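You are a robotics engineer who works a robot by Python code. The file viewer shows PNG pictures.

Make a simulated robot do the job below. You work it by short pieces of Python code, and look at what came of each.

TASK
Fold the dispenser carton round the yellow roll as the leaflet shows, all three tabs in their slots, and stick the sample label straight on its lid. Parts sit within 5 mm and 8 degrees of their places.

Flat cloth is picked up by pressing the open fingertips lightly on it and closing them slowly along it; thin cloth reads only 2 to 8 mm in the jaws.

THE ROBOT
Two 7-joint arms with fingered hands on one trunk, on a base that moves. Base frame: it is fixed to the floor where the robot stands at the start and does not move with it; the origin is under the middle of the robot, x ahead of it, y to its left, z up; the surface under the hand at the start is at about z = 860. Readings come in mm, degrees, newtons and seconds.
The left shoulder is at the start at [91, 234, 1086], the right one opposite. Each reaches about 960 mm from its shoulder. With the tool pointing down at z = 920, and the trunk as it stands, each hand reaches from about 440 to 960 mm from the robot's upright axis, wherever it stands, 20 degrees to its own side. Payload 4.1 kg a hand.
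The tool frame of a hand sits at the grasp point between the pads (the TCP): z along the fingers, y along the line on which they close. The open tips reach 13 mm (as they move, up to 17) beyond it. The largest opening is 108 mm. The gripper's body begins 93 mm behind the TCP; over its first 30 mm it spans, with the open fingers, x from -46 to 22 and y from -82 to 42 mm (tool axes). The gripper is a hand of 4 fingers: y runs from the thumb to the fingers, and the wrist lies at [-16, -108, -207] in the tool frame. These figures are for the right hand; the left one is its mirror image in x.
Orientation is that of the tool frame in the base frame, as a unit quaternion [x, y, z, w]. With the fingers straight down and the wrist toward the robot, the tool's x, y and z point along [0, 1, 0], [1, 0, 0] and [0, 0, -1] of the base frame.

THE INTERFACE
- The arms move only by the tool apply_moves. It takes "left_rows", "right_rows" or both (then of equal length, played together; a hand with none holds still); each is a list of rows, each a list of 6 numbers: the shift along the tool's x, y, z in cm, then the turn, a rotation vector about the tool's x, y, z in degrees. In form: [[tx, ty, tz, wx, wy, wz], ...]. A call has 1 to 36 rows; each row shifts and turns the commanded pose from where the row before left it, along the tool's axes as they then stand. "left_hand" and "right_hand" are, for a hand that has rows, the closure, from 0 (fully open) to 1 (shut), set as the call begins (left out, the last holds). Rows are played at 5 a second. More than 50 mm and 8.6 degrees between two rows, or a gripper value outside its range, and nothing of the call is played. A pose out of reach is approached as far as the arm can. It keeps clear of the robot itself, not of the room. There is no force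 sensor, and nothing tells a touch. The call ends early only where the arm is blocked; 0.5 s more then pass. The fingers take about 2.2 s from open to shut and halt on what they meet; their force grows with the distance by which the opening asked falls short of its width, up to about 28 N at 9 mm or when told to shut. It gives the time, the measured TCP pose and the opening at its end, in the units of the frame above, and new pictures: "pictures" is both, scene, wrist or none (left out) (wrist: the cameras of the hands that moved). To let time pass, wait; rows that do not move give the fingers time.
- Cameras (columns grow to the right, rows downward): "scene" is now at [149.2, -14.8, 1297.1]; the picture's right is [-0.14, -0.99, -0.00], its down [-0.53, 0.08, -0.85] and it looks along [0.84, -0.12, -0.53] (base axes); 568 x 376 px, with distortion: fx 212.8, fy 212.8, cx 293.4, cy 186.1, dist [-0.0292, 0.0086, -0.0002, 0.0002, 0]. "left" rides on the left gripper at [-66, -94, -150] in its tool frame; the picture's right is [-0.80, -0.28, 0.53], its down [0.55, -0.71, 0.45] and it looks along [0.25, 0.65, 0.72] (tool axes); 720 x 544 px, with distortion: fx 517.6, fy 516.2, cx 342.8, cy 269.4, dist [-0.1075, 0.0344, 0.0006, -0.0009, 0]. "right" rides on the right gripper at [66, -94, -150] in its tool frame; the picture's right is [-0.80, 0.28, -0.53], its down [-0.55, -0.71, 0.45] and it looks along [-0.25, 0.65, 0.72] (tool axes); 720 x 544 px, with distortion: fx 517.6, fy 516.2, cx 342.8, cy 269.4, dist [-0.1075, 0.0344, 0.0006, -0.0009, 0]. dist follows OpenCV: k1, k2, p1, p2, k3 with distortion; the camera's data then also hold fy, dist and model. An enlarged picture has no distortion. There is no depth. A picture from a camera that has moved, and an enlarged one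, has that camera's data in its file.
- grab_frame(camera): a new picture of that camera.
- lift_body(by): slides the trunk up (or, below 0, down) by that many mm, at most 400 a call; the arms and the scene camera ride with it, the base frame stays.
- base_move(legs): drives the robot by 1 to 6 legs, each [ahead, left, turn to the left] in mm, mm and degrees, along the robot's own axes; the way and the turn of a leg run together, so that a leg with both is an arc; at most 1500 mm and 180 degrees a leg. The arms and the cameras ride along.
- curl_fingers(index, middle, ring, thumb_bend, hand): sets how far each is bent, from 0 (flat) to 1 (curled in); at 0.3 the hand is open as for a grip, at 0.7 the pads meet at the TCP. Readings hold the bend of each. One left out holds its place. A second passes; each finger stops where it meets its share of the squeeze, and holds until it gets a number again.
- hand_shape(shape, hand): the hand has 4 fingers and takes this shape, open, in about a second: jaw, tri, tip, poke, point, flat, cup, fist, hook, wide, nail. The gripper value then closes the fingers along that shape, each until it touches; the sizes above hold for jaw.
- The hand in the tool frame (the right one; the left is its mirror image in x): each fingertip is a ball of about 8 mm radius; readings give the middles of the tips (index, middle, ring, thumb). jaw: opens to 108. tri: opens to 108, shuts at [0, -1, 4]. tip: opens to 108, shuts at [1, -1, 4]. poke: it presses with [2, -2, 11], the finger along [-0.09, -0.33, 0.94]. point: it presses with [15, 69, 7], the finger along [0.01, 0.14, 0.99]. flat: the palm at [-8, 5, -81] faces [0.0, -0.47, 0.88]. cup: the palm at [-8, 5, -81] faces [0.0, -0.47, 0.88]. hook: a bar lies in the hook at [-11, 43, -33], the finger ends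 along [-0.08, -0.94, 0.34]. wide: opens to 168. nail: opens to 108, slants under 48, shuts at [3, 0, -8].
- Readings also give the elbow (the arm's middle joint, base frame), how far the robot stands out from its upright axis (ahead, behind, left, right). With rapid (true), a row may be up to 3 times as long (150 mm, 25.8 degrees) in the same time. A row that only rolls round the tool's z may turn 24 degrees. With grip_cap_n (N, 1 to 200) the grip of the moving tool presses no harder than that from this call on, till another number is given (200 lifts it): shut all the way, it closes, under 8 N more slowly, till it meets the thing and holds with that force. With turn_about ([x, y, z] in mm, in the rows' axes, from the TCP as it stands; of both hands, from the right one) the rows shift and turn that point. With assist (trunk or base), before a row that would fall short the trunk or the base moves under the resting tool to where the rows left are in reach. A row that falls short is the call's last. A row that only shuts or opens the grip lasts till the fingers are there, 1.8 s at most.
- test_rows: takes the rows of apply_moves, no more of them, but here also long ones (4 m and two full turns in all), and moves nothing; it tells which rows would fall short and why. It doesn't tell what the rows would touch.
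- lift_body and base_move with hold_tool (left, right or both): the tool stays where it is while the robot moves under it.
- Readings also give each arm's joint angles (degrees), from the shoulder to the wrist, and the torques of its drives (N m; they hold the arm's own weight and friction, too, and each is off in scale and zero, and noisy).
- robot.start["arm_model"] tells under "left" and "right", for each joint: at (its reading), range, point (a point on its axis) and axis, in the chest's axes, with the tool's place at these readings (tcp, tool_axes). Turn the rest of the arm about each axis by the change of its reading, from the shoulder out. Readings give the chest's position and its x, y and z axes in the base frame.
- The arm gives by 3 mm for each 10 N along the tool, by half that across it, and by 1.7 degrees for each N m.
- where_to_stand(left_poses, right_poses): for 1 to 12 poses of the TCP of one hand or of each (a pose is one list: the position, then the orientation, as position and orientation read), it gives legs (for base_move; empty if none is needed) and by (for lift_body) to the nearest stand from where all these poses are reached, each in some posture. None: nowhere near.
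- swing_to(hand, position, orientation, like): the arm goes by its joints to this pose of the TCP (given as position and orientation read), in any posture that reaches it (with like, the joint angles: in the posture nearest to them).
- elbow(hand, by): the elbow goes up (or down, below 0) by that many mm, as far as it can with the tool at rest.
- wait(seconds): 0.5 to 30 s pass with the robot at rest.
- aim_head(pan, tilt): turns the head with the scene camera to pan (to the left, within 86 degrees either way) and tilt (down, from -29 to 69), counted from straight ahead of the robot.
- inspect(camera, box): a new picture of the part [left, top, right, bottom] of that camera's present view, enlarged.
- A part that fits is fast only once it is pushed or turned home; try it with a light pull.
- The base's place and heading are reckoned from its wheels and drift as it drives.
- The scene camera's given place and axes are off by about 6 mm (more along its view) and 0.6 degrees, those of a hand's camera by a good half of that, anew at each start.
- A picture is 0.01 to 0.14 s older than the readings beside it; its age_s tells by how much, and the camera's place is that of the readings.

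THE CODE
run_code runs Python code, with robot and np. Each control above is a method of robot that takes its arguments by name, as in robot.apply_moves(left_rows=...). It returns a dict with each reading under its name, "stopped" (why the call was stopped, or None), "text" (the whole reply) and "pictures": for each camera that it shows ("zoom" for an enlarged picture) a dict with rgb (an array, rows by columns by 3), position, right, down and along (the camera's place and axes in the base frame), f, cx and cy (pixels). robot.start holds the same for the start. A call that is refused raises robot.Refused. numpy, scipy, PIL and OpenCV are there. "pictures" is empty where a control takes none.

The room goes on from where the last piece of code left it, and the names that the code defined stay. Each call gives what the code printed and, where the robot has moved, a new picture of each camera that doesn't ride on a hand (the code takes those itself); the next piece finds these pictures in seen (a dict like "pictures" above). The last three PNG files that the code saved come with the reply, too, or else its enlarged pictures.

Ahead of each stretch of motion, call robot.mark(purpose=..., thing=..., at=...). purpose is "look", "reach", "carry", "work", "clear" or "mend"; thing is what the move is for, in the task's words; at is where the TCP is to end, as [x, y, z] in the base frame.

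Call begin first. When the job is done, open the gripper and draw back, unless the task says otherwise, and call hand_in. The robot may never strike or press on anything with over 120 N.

Request:
begin()

```text
The code runs in /workdir/runs/start0.
time_s: 0.0
left_position: [657.0, 156.6, 1108.1]
left_orientation: [0.707, 0.707, 0.0, -0.001]
left_opening: 107.6
left_shape: jaw
left_bend: [0.3, 0.3, 0.3, 0.3]
left_fingertips: [[-8.1, 61.0, 3.6], [10.0, 62.7, 3.3], [28.3, 61.3, -0.3], [6.4, -61.5, 1.3]]
left_joint angles: [80.4, 49.2, -37.7, 111.1, 65.2, -108.9, 65.3]
left_joint torques: [19.08, 7.92, 11.65, -1.49, -1.65, 0.08, 0.27]
left_elbow: [425.0, 423.5, 1111.8]
right_position: [592.9, -331.2, 1184.1]
right_orientation: [0.707, 0.708, 0.0, -0.001]
right_opening: 107.8
right_shape: jaw
right_bend: [0.3, 0.3, 0.3, 0.3]
right_fingertips: [[8.4, 61.7, 4.1], [-9.5, 62.3, 4.2], [-27.7, 61.6, 0.2], [-7.0, -61.2, 1.9]]
right_joint angles: [82.5, 75.0, -29.9, 89.0, -100.4, 103.1, -150.7]
right_joint torques: [20.56, 8.01, 6.54, -1.31, 0.35, -0.51, 0.41]
right_elbow: [313.7, -536.8, 1178.1]
trunk travel left (down, up): [-575.0, 365.0]
robot x, y, heading: [2.4, 2.2, -0.2]
stands out: [738.0, 289.0, 500.0, 616.0]
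chest position: [4.7, -0.4, 1067.1]
chest axes: [[1.0, 0.0, -0.0043], [0.0, 1.0, 0.0008], [0.0043, -0.0008, 1.0]]
head pan, tilt: [-8.3, 32.0]
at 0 s; pictures: scene
```

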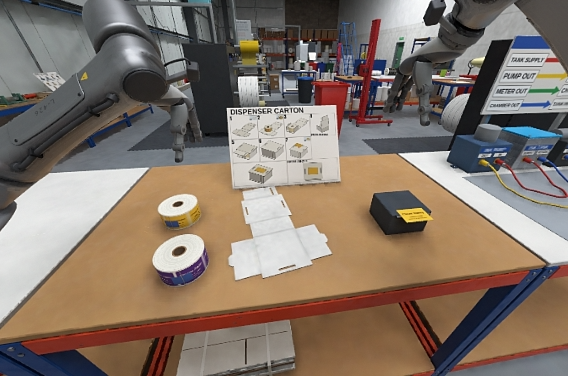

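```python
from PIL import Image
import cv2, json
print(robot.start.keys())
r=robot.inspect(camera="scene",box=[220,100,350,195])
z=r['pictures']['zoom']; print(z['rgb'].shape, {k:v for k,v in z.items() if k!='rgb'})
Image.fromarray(z['rgb']).save('leaf.png')
r=robot.inspect(camera="scene",box=[215,180,345,285])
z=r['pictures']['zoom'];Image.fromarray(z['rgb']).save('cart.png')
print(robot.start['arm_model'])
```

```text
dict_keys(['stopped', 'text', 'time_s', 'left_position', 'left_orientation', 'left_opening', 'left_shape', 'left_bend', 'left_fingertips', 'left_joint angles', 'left_joint torques', 'left_elbow', 'right_position', 'right_orientation', 'right_opening', 'right_shape', 'right_bend', 'right_fingertips', 'right_joint angles', 'right_joint torques', 'right_elbow', 'trunk travel left (down, up)', 'robot x, y, heading', 'stands out', 'chest position', 'chest axes', 'head pan, tilt', 'pictures', 'arm_model'])
(377, 568, 3) {'position': array([ 149.2,  -14.8, 1297.1]), 'right': array([-1.450e-01, -9.894e-01, -1.000e-04]), 'down': array([-0.528 ,  0.0775, -0.8457]), 'along': array([ 0.8368, -0.1226, -0.5336]), 'f': 837.4, 'cx': 317.5, 'cy': 341.4, 'age_s': 0.017}
{'left': {'at': [80.45, 49.21, -37.7, 111.09, 65.16, -108.85, 65.32], 'range': [[-66.0, 170.0], [-23.0, 147.0], [-147.0, 147.0], [2.0, 144.0], [-164.0, 164.0], [-115.0, 115.0], [-172.0, 172.0]], 'point': [[65.4, 166.5, 0.5], [86.7, 234.7, 17.8], [182.8, 297.7, 20.7], [421.0, 422.2, 44.7], [463.1, 339.5, 104.2], [536.6, 173.9, 251.9], [570.0, 173.8, 208.2]], 'axis': [[0.0013, -0.9556, -0.2948], [0.1619, -0.2907, 0.943], [-0.836, -0.5481, -0.0254], [0.3158, -0.4428, -0.8392], [-0.1178, 0.8593, -0.4977], [-0.7217, -0.4184, -0.5515], [-0.6075, 0.0008, 0.7943]], 'slides': [False, False, False, False, False, False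, False], 'tcp': [646.3, 157.5, 45.7], 'tool_axes': [[-0.0002, 1.0, -0.0011], [1.0, 0.0002, 0.0071], [0.0071, -0.0011, -1.0]]}, 'right': {'at': [82.48, 75.03, -29.87, 89.02, -100.4, 103.05, -150.71], 'range': [[-66.0, 170.0], [-23.0, 147.0], [-147.0, 147.0], [2.0, 144.0], [-164.0, 164.0], [-115.0, 115.0], [-172.0, 172.0]], 'point': [[65.4, -164.8, 0.7], [86.8, -232.8, 18.9], [147.4, -328.1, 40.4], [305.2, -534.8, 112.2], [378.3, -510.8, 191.2], [473.6, -346.8, 327.8], [507.0, -346.9, 284.1]], 'axis': [[-0.0013, -0.9551, 0.2963], [-0.1267, -0.2937, -0.9475], [0.5269, -0.8292, 0.1866], [-0.6657, -0.2661, 0.6972], [0.5374, 0.4773, 0.6953], [-0.389, 0.8718, -0.2978], [0.6076, -0.0002, -0.7943]], 'slides': [False, False, False, False, False, False, False], 'tcp': [583.3, -330.7, 121.7], 'tool_axes': [[-0.0005, 1.0, -0.0006], [1.0, 0.0005, 0.0072], [0.0072, -0.0006, -1.0]]}}
at 0 s; pictures: leaf.png, cart.png
```

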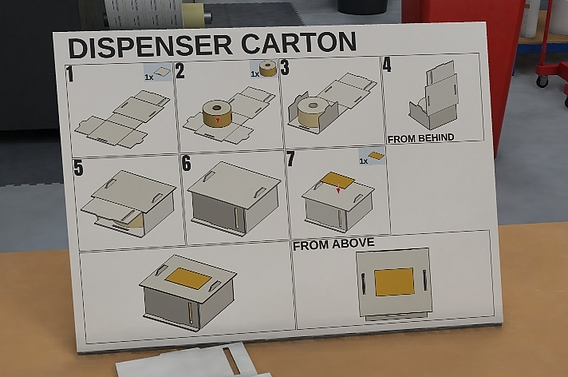

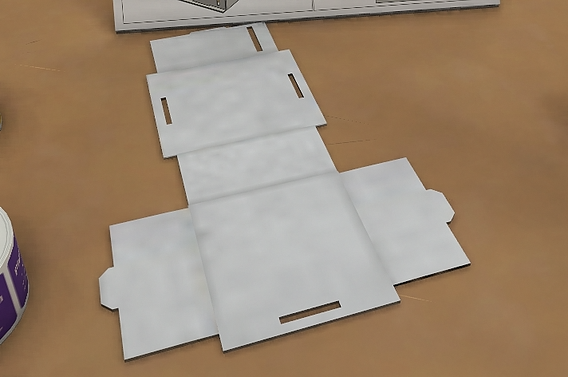

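```python
def zoom(cam,box,name=None,scale=1):
    r=robot.inspect(camera=cam,box=box); z=r['pictures']['zoom']
    if name:
        im=Image.fromarray(z['rgb'])
        if scale!=1: im=im.resize((int(im.width*scale),int(im.height*scale)),Image.BICUBIC)
        im.save(name)
    return z
zoom("scene",[228,110,288,150],'a.png',2)
zoom("scene",[276,108,336,148],'b.png',2)
zoom("scene",[228,134,288,174],'c.png',2)
```

```text
at 0 s; pictures: a.png, b.png, c.png
```

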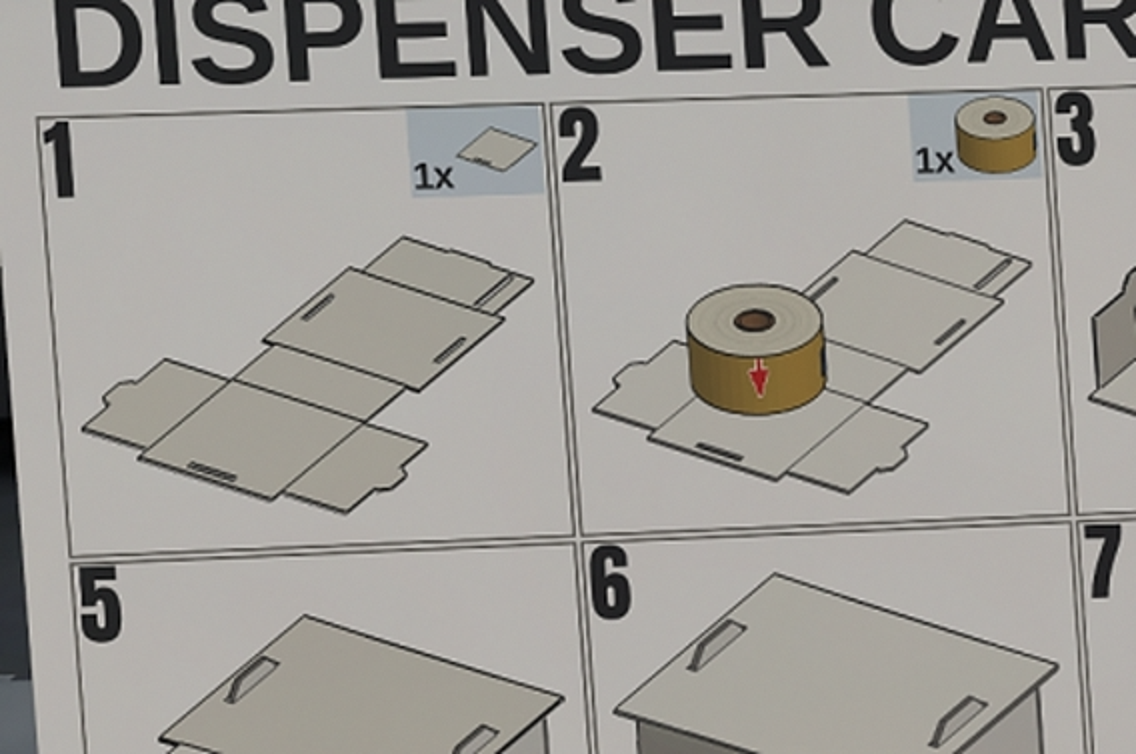

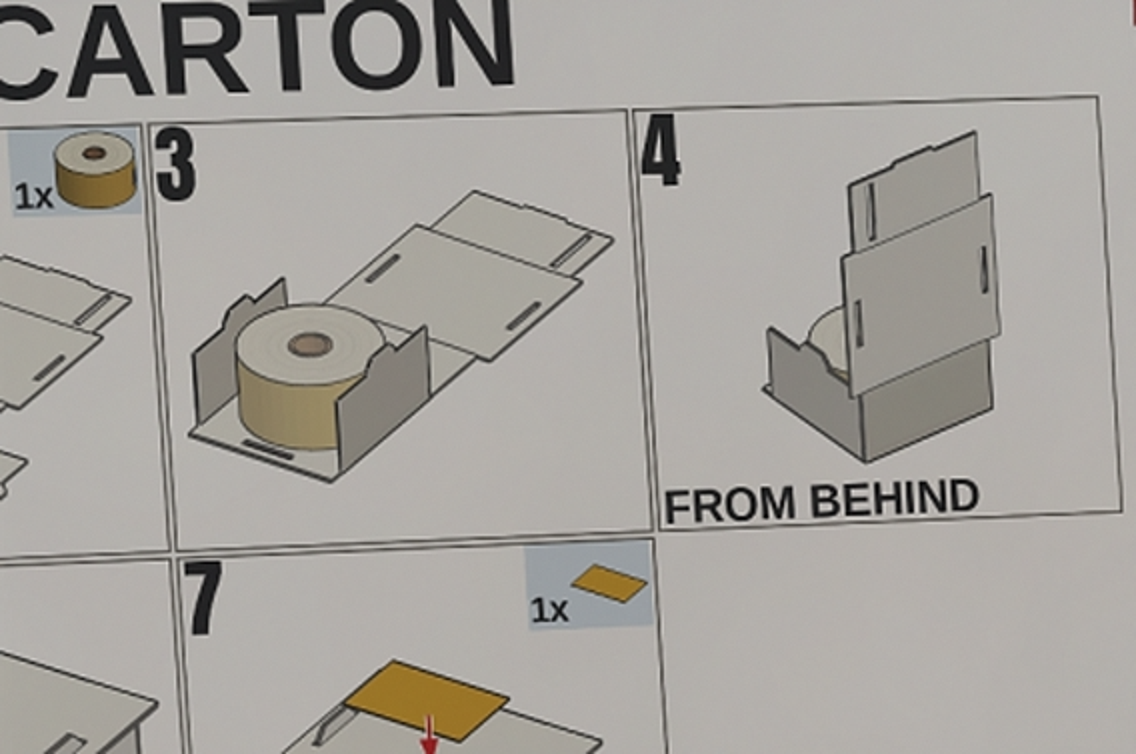

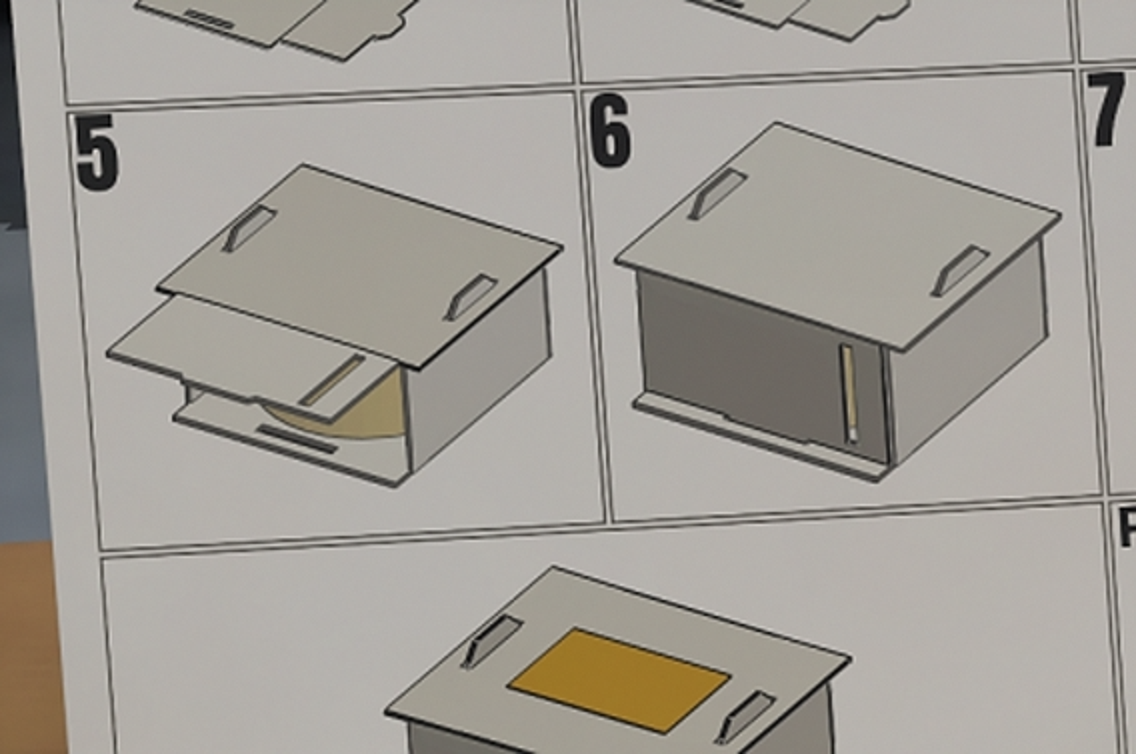

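```python
zoom("scene",[276,132,336,182],'a.png',2)
zoom("scene",[232,155,292,195],'b.png',2)
zoom("scene",[360,180,450,240],'c.png',2)
```

```text
at 0 s; pictures: a.png, b.png, c.png
```

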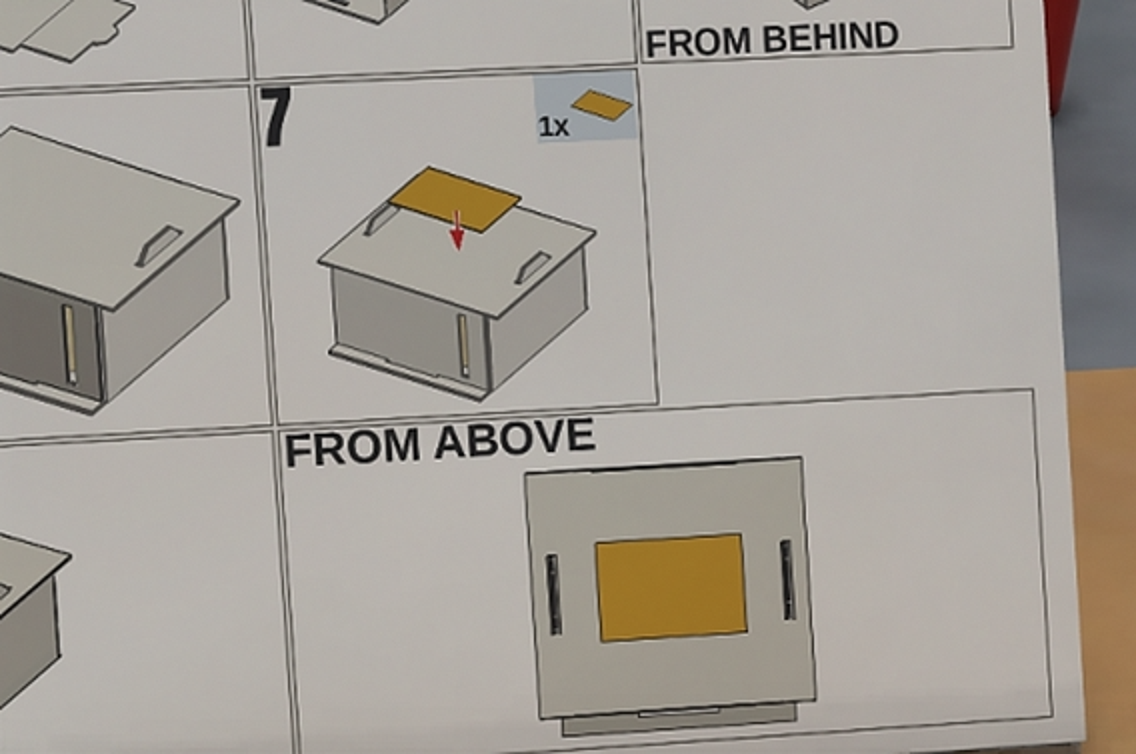

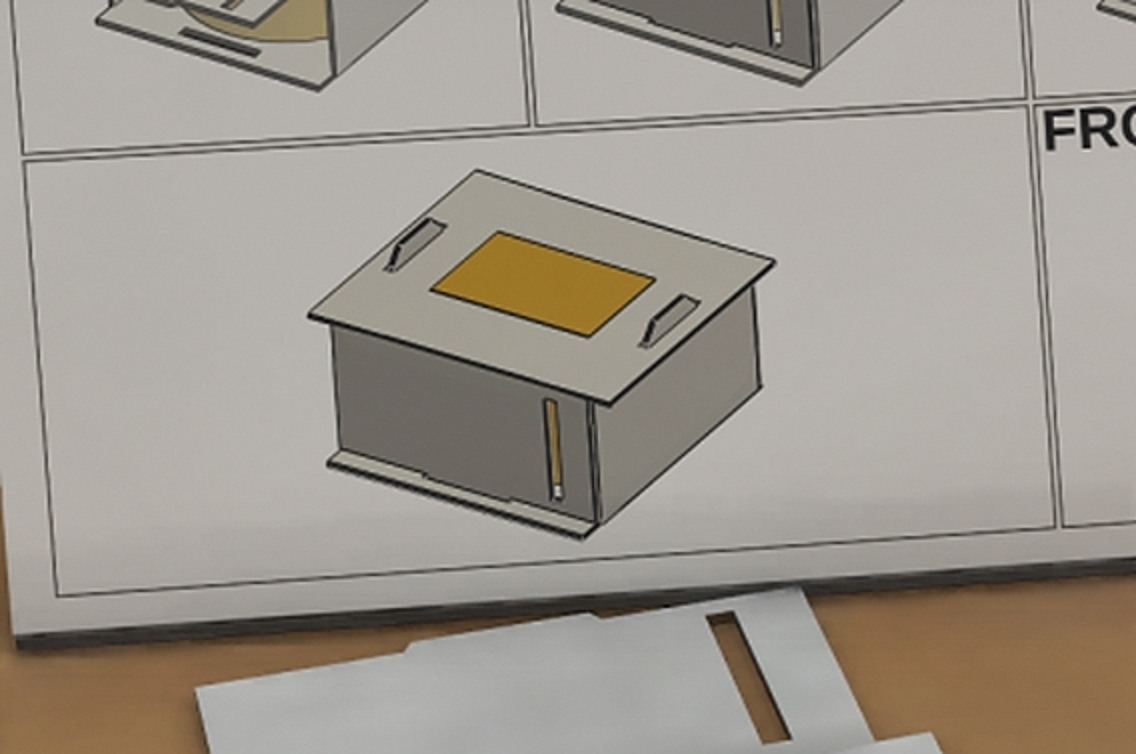

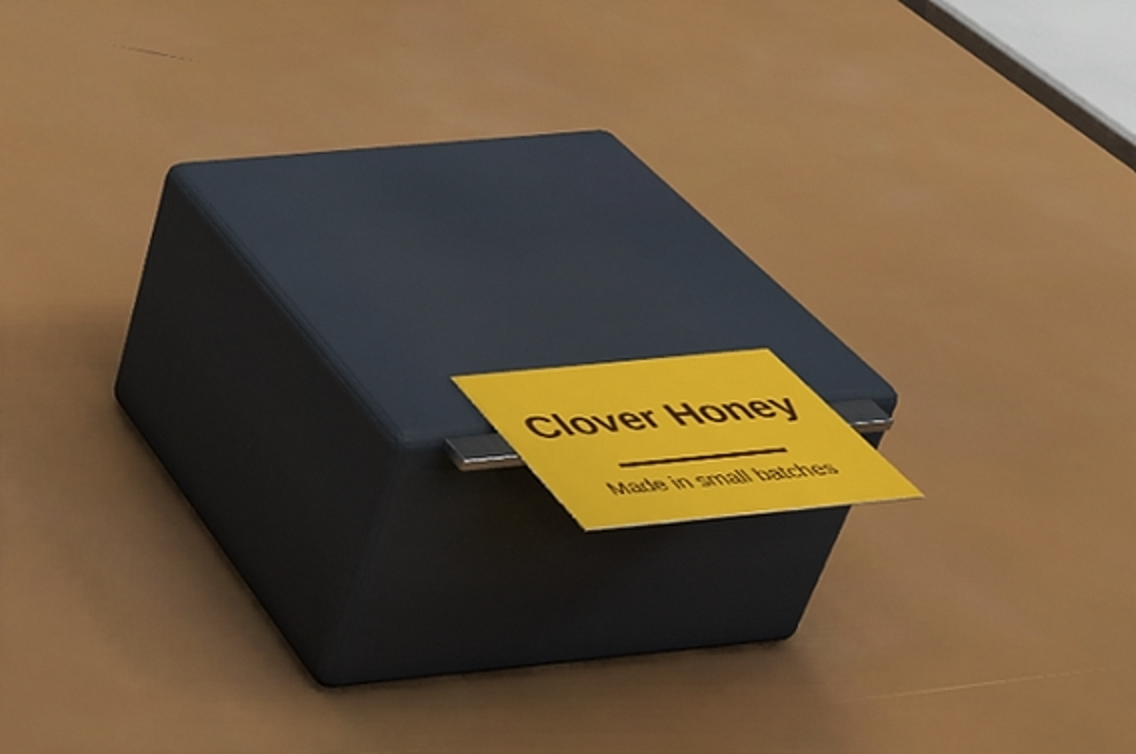

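```python
Z={}
Z['near']=zoom("scene",[224,218,336,290],'a.png',2)
Z['far']=zoom("scene",[228,180,308,234],'b.png',2)
Z['rolls']=zoom("scene",[120,188,260,292],'c.png',2)
for k,z in Z.items(): print(k,z['rgb'].shape,{a:b for a,b in z.items() if a!='rgb'})
```

```text
near (377, 568, 3) {'position': array([ 149.2,  -14.8, 1297.1]), 'right': array([-1.450e-01, -9.894e-01, -1.000e-04]), 'down': array([-0.528 ,  0.0775, -0.8457]), 'along': array([ 0.8368, -0.1226, -0.5336]), 'f': 1069.8, 'cx': 352.1, 'cy': -155.7, 'age_s': 0.017}
far (377, 568, 3) {'position': array([ 149.2,  -14.8, 1297.1]), 'right': array([-1.450e-01, -9.894e-01, -1.000e-04]), 'down': array([-0.528 ,  0.0775, -0.8457]), 'along': array([ 0.8368, -0.1226, -0.5336]), 'f': 1478.2, 'cx': 461.6, 'cy': 42.3, 'age_s': 0.017}
rolls (377, 568, 3) {'position': array([ 149.2,  -14.8, 1297.1]), 'right': array([-1.450e-01, -9.894e-01, -1.000e-04]), 'down': array([-0.528 ,  0.0775, -0.8457]), 'along': array([ 0.8368, -0.1226, -0.5336]), 'f': 753.9, 'cx': 656.8, 'cy': -6.7, 'age_s': 0.017}
at 0 s; pictures: a.png, b.png, c.png
```

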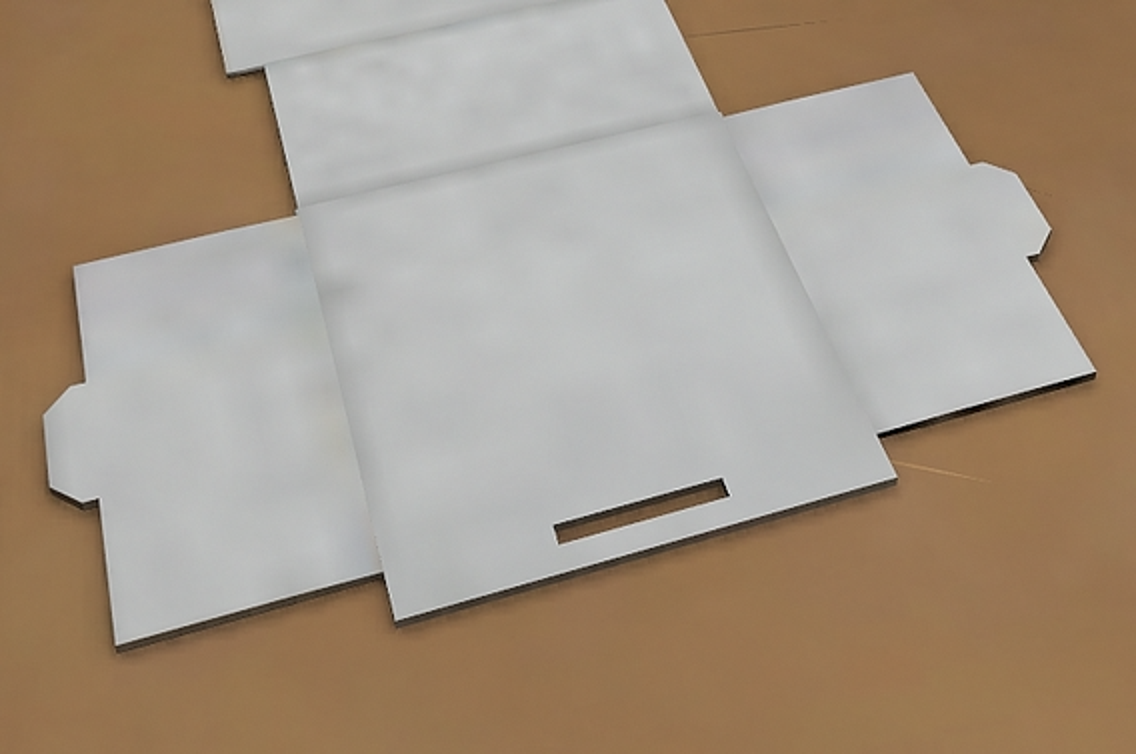

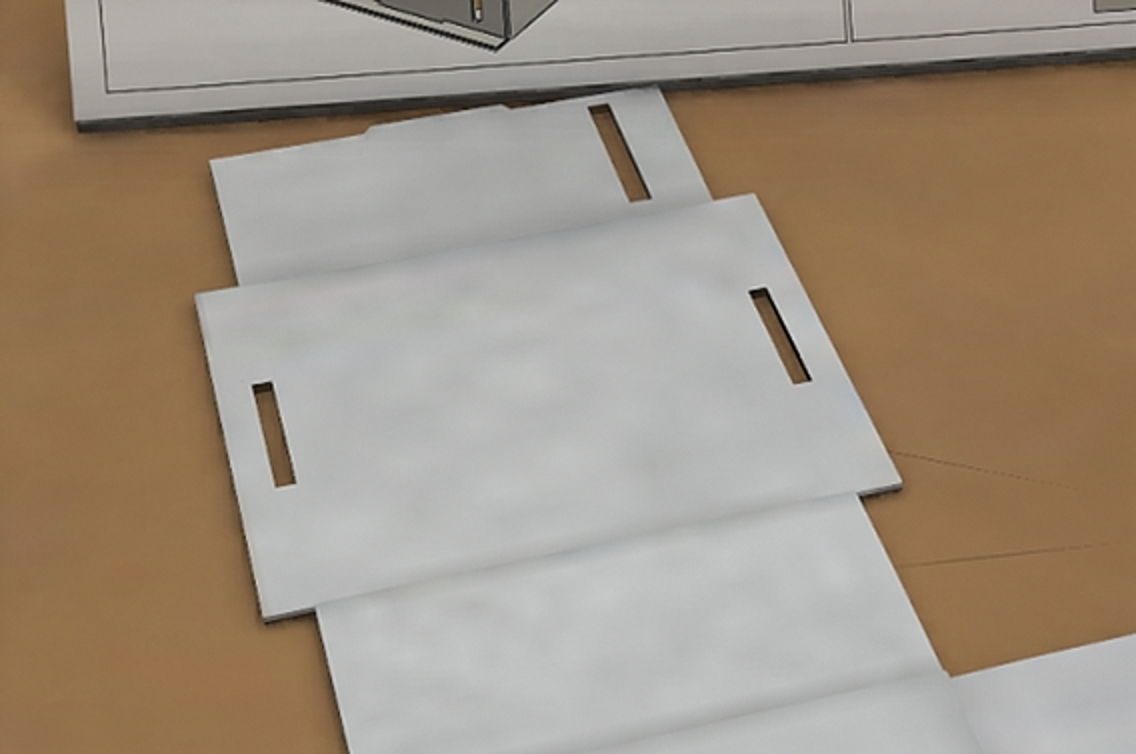

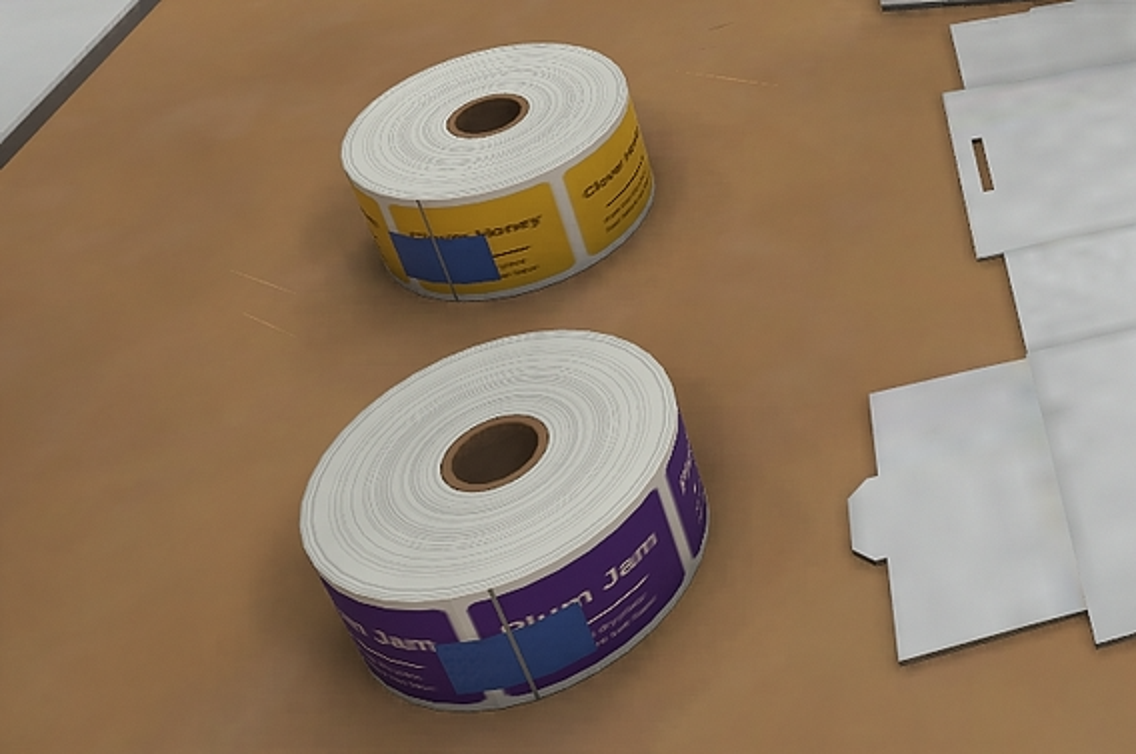

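```python
def ray(z,u,v,s=1):
    if s!=1: u=(u+0.5)/s-0.5; v=(v+0.5)/s-0.5
    x=(u-z['cx'])/z['f']; y=(v-z['cy'])/z.get('fy',z['f'])
    if 'dist' in z and z['dist'] is not None:
        K=np.array([[z['f'],0,z['cx']],[0,z.get('fy',z['f']),z['cy']],[0,0,1]])
        p=cv2.undistortPoints(np.array([[[u,v]]],float),K,np.array(z['dist'],float))[0,0]; x,y=p
    d=np.array(z['along'])+x*np.array(z['right'])+y*np.array(z['down'])
    return np.array(z['position'],float),d/np.linalg.norm(d)
def hit(z,u,v,h,s=1):
    o,d=ray(z,u,v,s); return o+d*(h-o[2])/d[2]
def proj(z,P,s=1):
    P=np.atleast_2d(np.array(P,float))-np.array(z['position'])
    c=np.stack([P@np.array(z['right']),P@np.array(z['down']),P@np.array(z['along'])],1)
    K=np.array([[z['f'],0,z['cx']],[0,z.get('fy',z['f']),z['cy']],[0,0,1]])
    D=np.array(z['dist'],float) if z.get('dist') is not None else np.zeros(5)
    p=cv2.projectPoints(c,np.zeros(3),np.zeros(3),K,D)[0][:,0]
    return (p+0.5)*s-0.5
np.set_printoptions(precision=1,suppress=True,linewidth=160)
near={'baseFL':(394,621),'baseFR':(897,478),'baseBL':(297,209),'baseBR':(721,112),'LsF':(116,646),'LsB':(74,266),'LsFi':(383,573),'RsF':(1096,372),'RsB':(913,72),'RsFi':(878,434),
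'Lt1':(86,383),'Lt2':(70,385),'Lt3':(43,415),'Lt4':(49,487),'Lt5':(82,503),'Lt6':(99,498),'Rt1':(969,163),'Rt2':(984,162),'Rt3':(1018,175),'Rt4':(1051,229),'Rt5':(1043,253),'Rt6':(1028,257),
's1':(553,525),'s2':(723,478),'s3':(730,496),'s4':(559,545),'lidNL':(226,73),'backL':(264,66)}
for k,p in near.items(): print(k,hit(Z['near'],*p,863,2))
far={'lidNL':(263,617),'lidNR':(902,484),'lidFL':(195,295),'lidFR':(753,193),'frFL':(209,160),'frFR':(657,86),'frNL':(238,286),'frNR':(712,200),'t1':(365,133),'t2':(370,127),'t3':(502,104),'t4':(512,108),
'sl1':(251,384),'sl2':(272,381),'sl3':(297,484),'sl4':(275,488),'sr1':(748,290),'sr2':(766,287),'sr3':(812,380),'sr4':(793,384),'bkL':(315,606),'bkR':(857,493),'lfL':(77,131),'lfR':(1130,60)}
for k,p in far.items(): print(k,hit(Z['far'],*p,863,2))
L=robot.grab_frame(camera='left')['pictures']['left']; R=robot.grab_frame(camera='right')['pictures']['right']
Image.fromarray(L['rgb']).save('a.png');Image.fromarray(R['rgb']).save('b.png')
print({a:b for a,b in L.items() if a!='rgb'})
```

```text
baseFL [451.4  11.6 863. ]
baseFR [ 472.2 -108.7  863. ]
baseBL [581.6  35.  863. ]
baseBR [602.2 -85.9 863. ]
LsF [454.2  72.9 863. ]
LsB [569.4  93.5 863. ]
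LsFi [464.1  13.8 863. ]
RsF [ 495.9 -165.4  863. ]
RsB [ 610.7 -144.8  863. ]
RsFi [ 485.4 -106.9  863. ]
Lt1 [529.4  86.6 863. ]
Lt2 [529.3  90.5 863. ]
Lt3 [520.9  96.1 863. ]
Lt4 [499.1  92.3 863. ]
Lt5 [493.4  84.1 863. ]
Lt6 [494.2  80.2 863. ]
Rt1 [ 571.9 -151.9  863. ]
Rt2 [ 571.6 -156.2  863. ]
Rt3 [ 565.3 -164.3  863. ]
Rt4 [ 544.4 -167.7  863. ]
Rt5 [ 536.4 -163.2  863. ]
Rt6 [ 535.6 -158.8  863. ]
s1 [471.2 -25.9 863. ]
s2 [478.3 -67.4 863. ]
s3 [473.  -68.3 863. ]
s4 [465.6 -26.9 863. ]
lidNL [639.8  56.6 863. ]
backL [641.2  45.5 863. ]
lidNL [639.3  56.4 863. ]
lidNR [663.  -85.1 863. ]
lidFL [759.9  77.9 863. ]
lidFR [784.4 -63.  863. ]
frFL [820.7  77.9 863. ]
frFR [840.2 -41.9 863. ]
frNL [762.1  67.6 863. ]
frNR [782.7 -52.2 863. ]
t1 [827.9  37.3 863. ]
t2 [830.7  36.  863. ]
t3 [837.1   0.5 863. ]
t4 [834.7  -2.1 863. ]
sl1 [721.7  62.6 863. ]
sl2 [722.1  57.7 863. ]
sl3 [682.9  50.6 863. ]
sl4 [682.2  55.5 863. ]
sr1 [742.1 -57.6 863. ]
sr2 [742.7 -62.2 863. ]
sr3 [703.9 -69.2 863. ]
sr4 [703.  -64.6 863. ]
bkL [641.2  45.5 863. ]
bkR [661.4 -74.6 863. ]
lfL [840.1 113.8 863. ]
lfR [ 834.6 -173.4  863. ]
{'position': array([ 561.9,   88.8, 1258.3]), 'right': array([-0.3, -0.8, -0.5]), 'down': array([-0.7,  0.5, -0.4]), 'along': array([ 0.6,  0.2, -0.7]), 'f': 517.6, 'cx': 342.8, 'cy': 269.4, 'fy': 516.2, 'dist': array([-0.1,  0. ,  0. , -0. ,  0. ]), 'model': 'radial', 'age_s': 0.015}
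at 0 s; pictures: a.png, b.png
```

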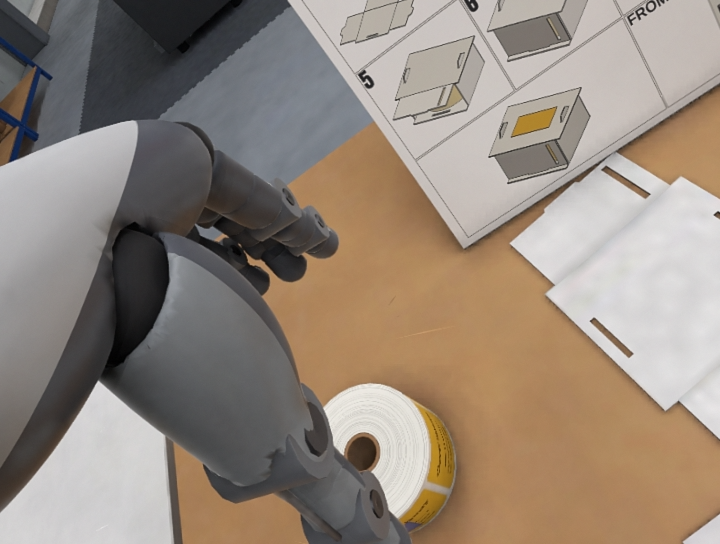

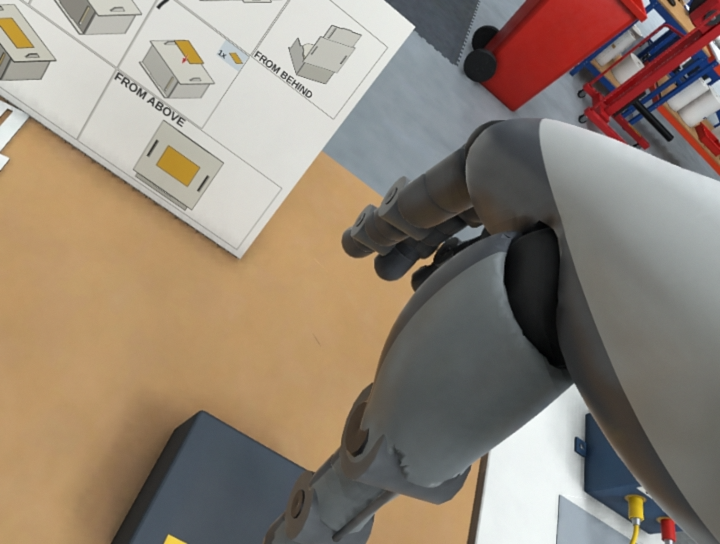

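```python
Z['Lfar']=zoom("left",[495,140,720,420],'a.png',1.5)
Z['Lroll']=zoom("left",[300,370,480,544],'b.png',1.5)
Z['yroll']=zoom("scene",[150,188,210,234],'c.png',2)
for k in ['Lfar','Lroll','yroll']: z=Z[k];print(k,z['rgb'].shape,{a:b for a,b in z.items() if a!='rgb'})
```

```text
Lfar (546, 720, 3) {'position': array([ 561.9,   88.8, 1258.3]), 'right': array([-0.3, -0.8, -0.5]), 'down': array([-0.7,  0.5, -0.4]), 'along': array([ 0.6,  0.2, -0.7]), 'f': 948.1, 'cx': -31.7, 'cy': 252.7, 'age_s': 0.015}
Lroll (546, 720, 3) {'position': array([ 561.9,   88.8, 1258.3]), 'right': array([-0.3, -0.8, -0.5]), 'down': array([-0.7,  0.5, -0.4]), 'along': array([ 0.6,  0.2, -0.7]), 'f': 1536.2, 'cx': 213.8, 'cy': -300.8, 'age_s': 0.015}
yroll (377, 568, 3) {'position': array([ 149.2,  -14.8, 1297.1]), 'right': array([-0.1, -1. , -0. ]), 'down': array([-0.5,  0.1, -0.8]), 'along': array([ 0.8, -0.1, -0.5]), 'f': 1717.5, 'cx': 1208.8, 'cy': -15.8, 'age_s': 0.017}
at 0 s; pictures: a.png, b.png, c.png
```

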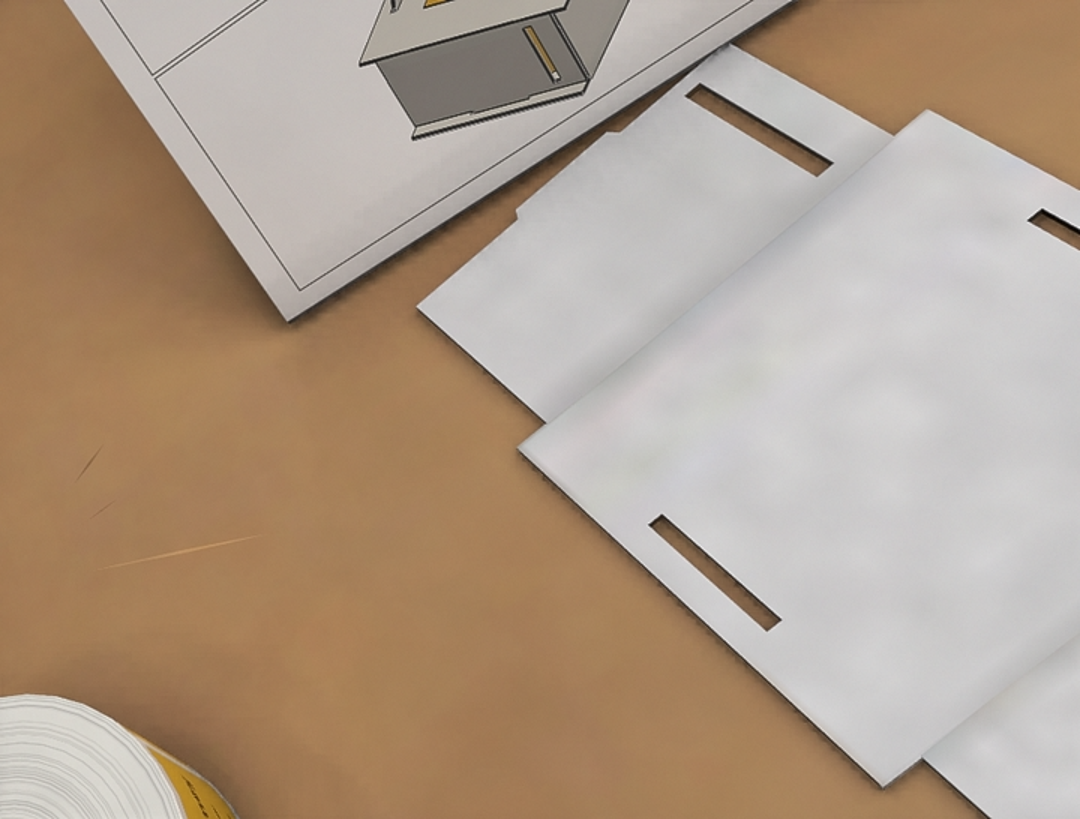

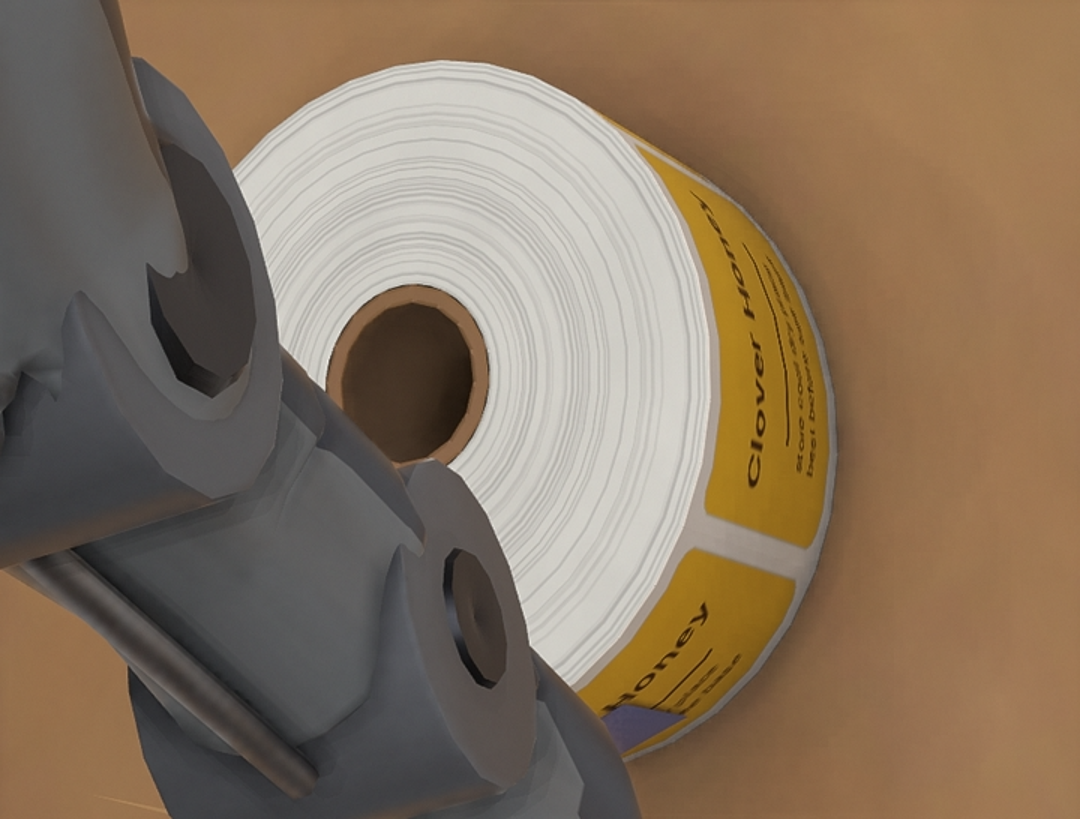

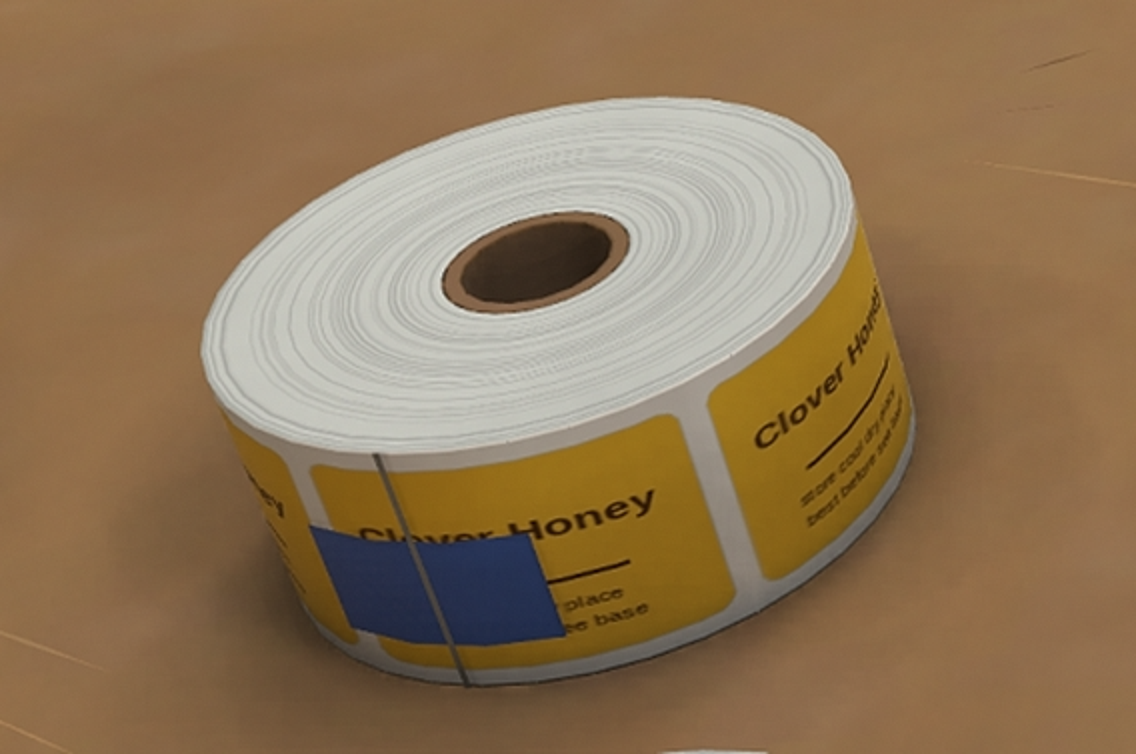

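```python
def tri(*rs):
    A=np.zeros((3,3));b=np.zeros(3)
    for o,d in rs:
        M=np.eye(3)-np.outer(d,d);A+=M;b+=M@o
    P=np.linalg.solve(A,b)
    return P,[round(float(np.linalg.norm(np.cross(P-o,d))),1) for o,d in rs]
lf={'lidNL':(882,785),'lidFL':(517,449),'lidFR':(927,110),'frFL':(417,306),'frFR':(731,44),'frNL':(546,423),'frNR':(893,135),'sl1':(648,525),'sl2':(662,514),'sl3':(782,620),'sl4':(767,631),'bkL':(923,758),'t1':(518,220),'t2':(516,210),'t3':(607,132),'t4':(620,132),'sr1':(1028,220),'sr2':(1042,209)}
for k,p in lf.items():
    print(k,*tri(ray(Z['Lfar'],*p,1.5),ray(Z['far'],*far[k],2)),hit(Z['Lfar'],*p,863,1.5))
print('roll',*tri(ray(Z['Lroll'],408,379,1.5),ray(Z['yroll'],536,262,2)))
def circ(P):
    P=np.array(P)[:,:2];A=np.c_[2*P,np.ones(len(P))];s=np.linalg.lstsq(A,(P**2).sum(1),rcond=None)[0];return s[:2],np.sqrt(s[2]+s[:2]@s[:2])
for h in (898,902,906):
    print(h,circ([hit(Z['yroll'],*p,h,2) for p in [(201,350),(240,245),(400,145),(660,97),(800,130),(852,195),(800,305),(600,405),(378,452),(260,425)]]),
     circ([hit(Z['Lroll'],*p,h,1.5) for p in [(235,165),(350,80),(445,60),(540,80),(640,150),(700,260),(712,400),(690,520),(630,630)]]))
print(circ([hit(Z['yroll'],*p,860,2) for p in [(320,630),(380,672),(468,686),(600,668),(760,612),(870,530),(914,440)]]))
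```

```text
lidNL [648.4  54.  856.4] [3.8, 3.8] [648.1  50.9 863. ]
lidFL [771.7  75.8 856.1] [4.0, 4.0] [769.5  72.3 863. ]
lidFR [793.8 -66.9 859.2] [4.0, 4.0] [793.9 -69.5 863. ]
frFL [832.4  75.1 857.3] [4.5, 4.5] [830.5  71.1 863. ]
frFR [848.4 -45.7 860.6] [4.3, 4.3] [849.4 -49.1 863. ]
frNL [773.7  65.  856.5] [4.2, 4.2] [771.9  61.5 863. ]
frNR [792.9 -56.2 858.8] [4.2, 4.2] [792.8 -58.9 863. ]
sl1 [731.   59.9 857.5] [4.0, 4.0] [730.1  56.5 863. ]
sl2 [731.9  55.1 857.2] [3.9, 3.9] [730.9  51.9 863. ]
sl3 [692.2  48.1 857. ] [3.8, 3.8] [691.5  45.1 863. ]
sl4 [691.5  52.8 857. ] [4.0, 4.0] [690.9  49.6 863. ]
bkL [649.5  42.9 857.2] [3.6, 3.6] [649.3  40.2 863. ]
t1 [838.5  34.3 858.3] [4.1, 4.1] [837.3  31.1 863. ]
t2 [842.4  32.9 857.7] [4.3, 4.3] [840.9  29.6 863. ]
t3 [847.7  -2.9 858.7] [4.2, 4.2] [847.  -6. 863.]
t4 [844.8  -5.6 859.1] [4.2, 4.2] [844.3  -8.7 863. ]
sr1 [750.4 -61.4 859.4] [3.9, 3.9] [750.7 -64.  863. ]
sr2 [751.3 -65.9 859.2] [3.7, 3.7] [751.3 -68.2 863. ]
roll [711.6 256.5 905.4] [3.7, 3.7]
898 (array([724.6, 267.3]), np.float64(56.67356430074075)) (array([714.4, 256.3]), np.float64(57.382431577245036))
902 (array([718.8, 264.4]), np.float64(56.1055506269667)) (array([712.7, 254.5]), np.float64(56.74537988064356))
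906 (array([713. , 261.6]), np.float64(55.53753695318874)) (array([711. , 252.6]), np.float64(56.1083281840366))
(array([700.4, 254.9]), np.float64(54.249576805641844))
at 0 s; pictures: none, as the robot has not moved
```

```python
Z['rh']=zoom("scene",[370,30,490,135],'a.png',2)
Z['lh']=zoom("scene",[140,80,230,170],'b.png',2)
Z['lf']=zoom("left",[200,170,360,310],'c.png',1.5)
```

```text
at 0 s; pictures: a.png, b.png, c.png
```

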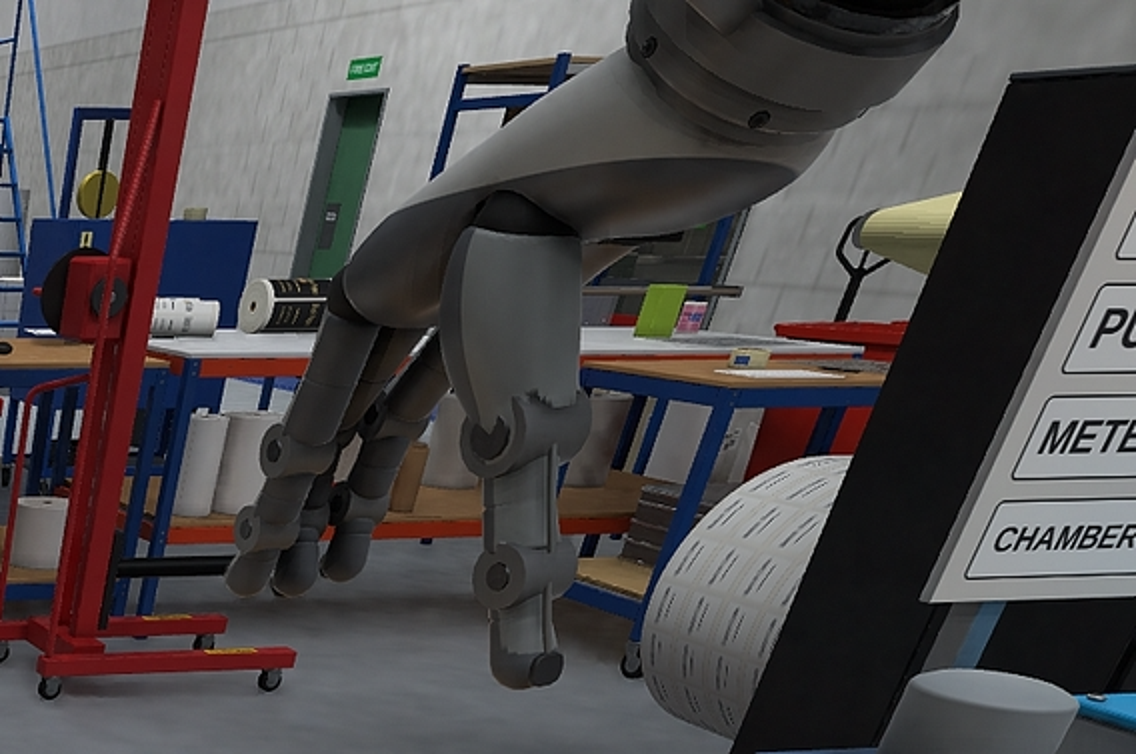

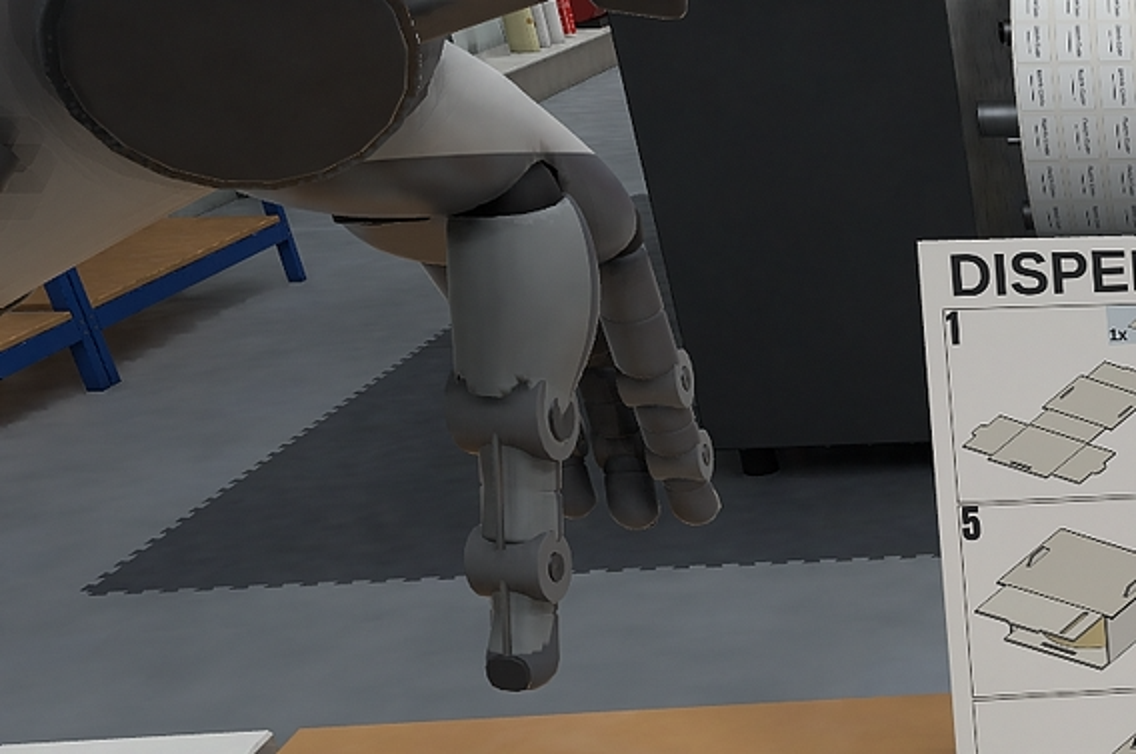

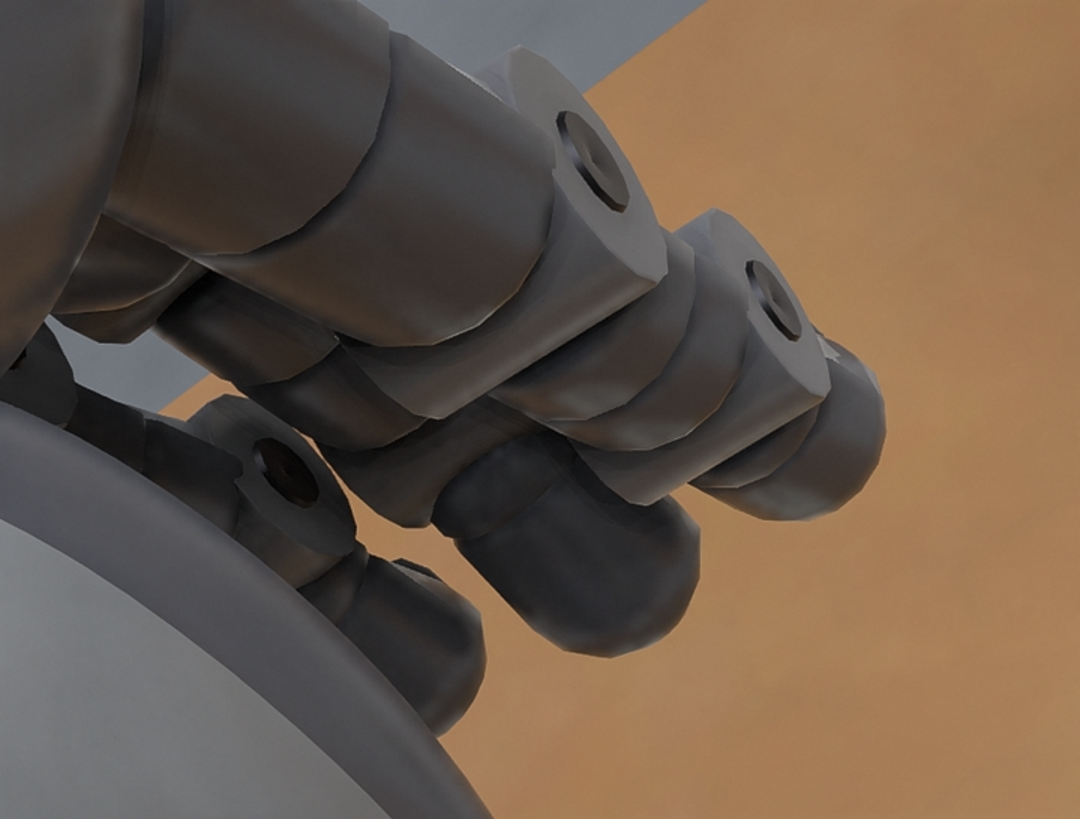

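```python
zoom("scene",[256,112,292,140],'a.png',2)
Z['Rlab']=zoom("right",[90,390,330,544],'b.png',1.5)
Z['Rleaf']=zoom("right",[0,0,300,270],'c.png',1.5)
```

```text
at 0 s; pictures: a.png, b.png, c.png
```

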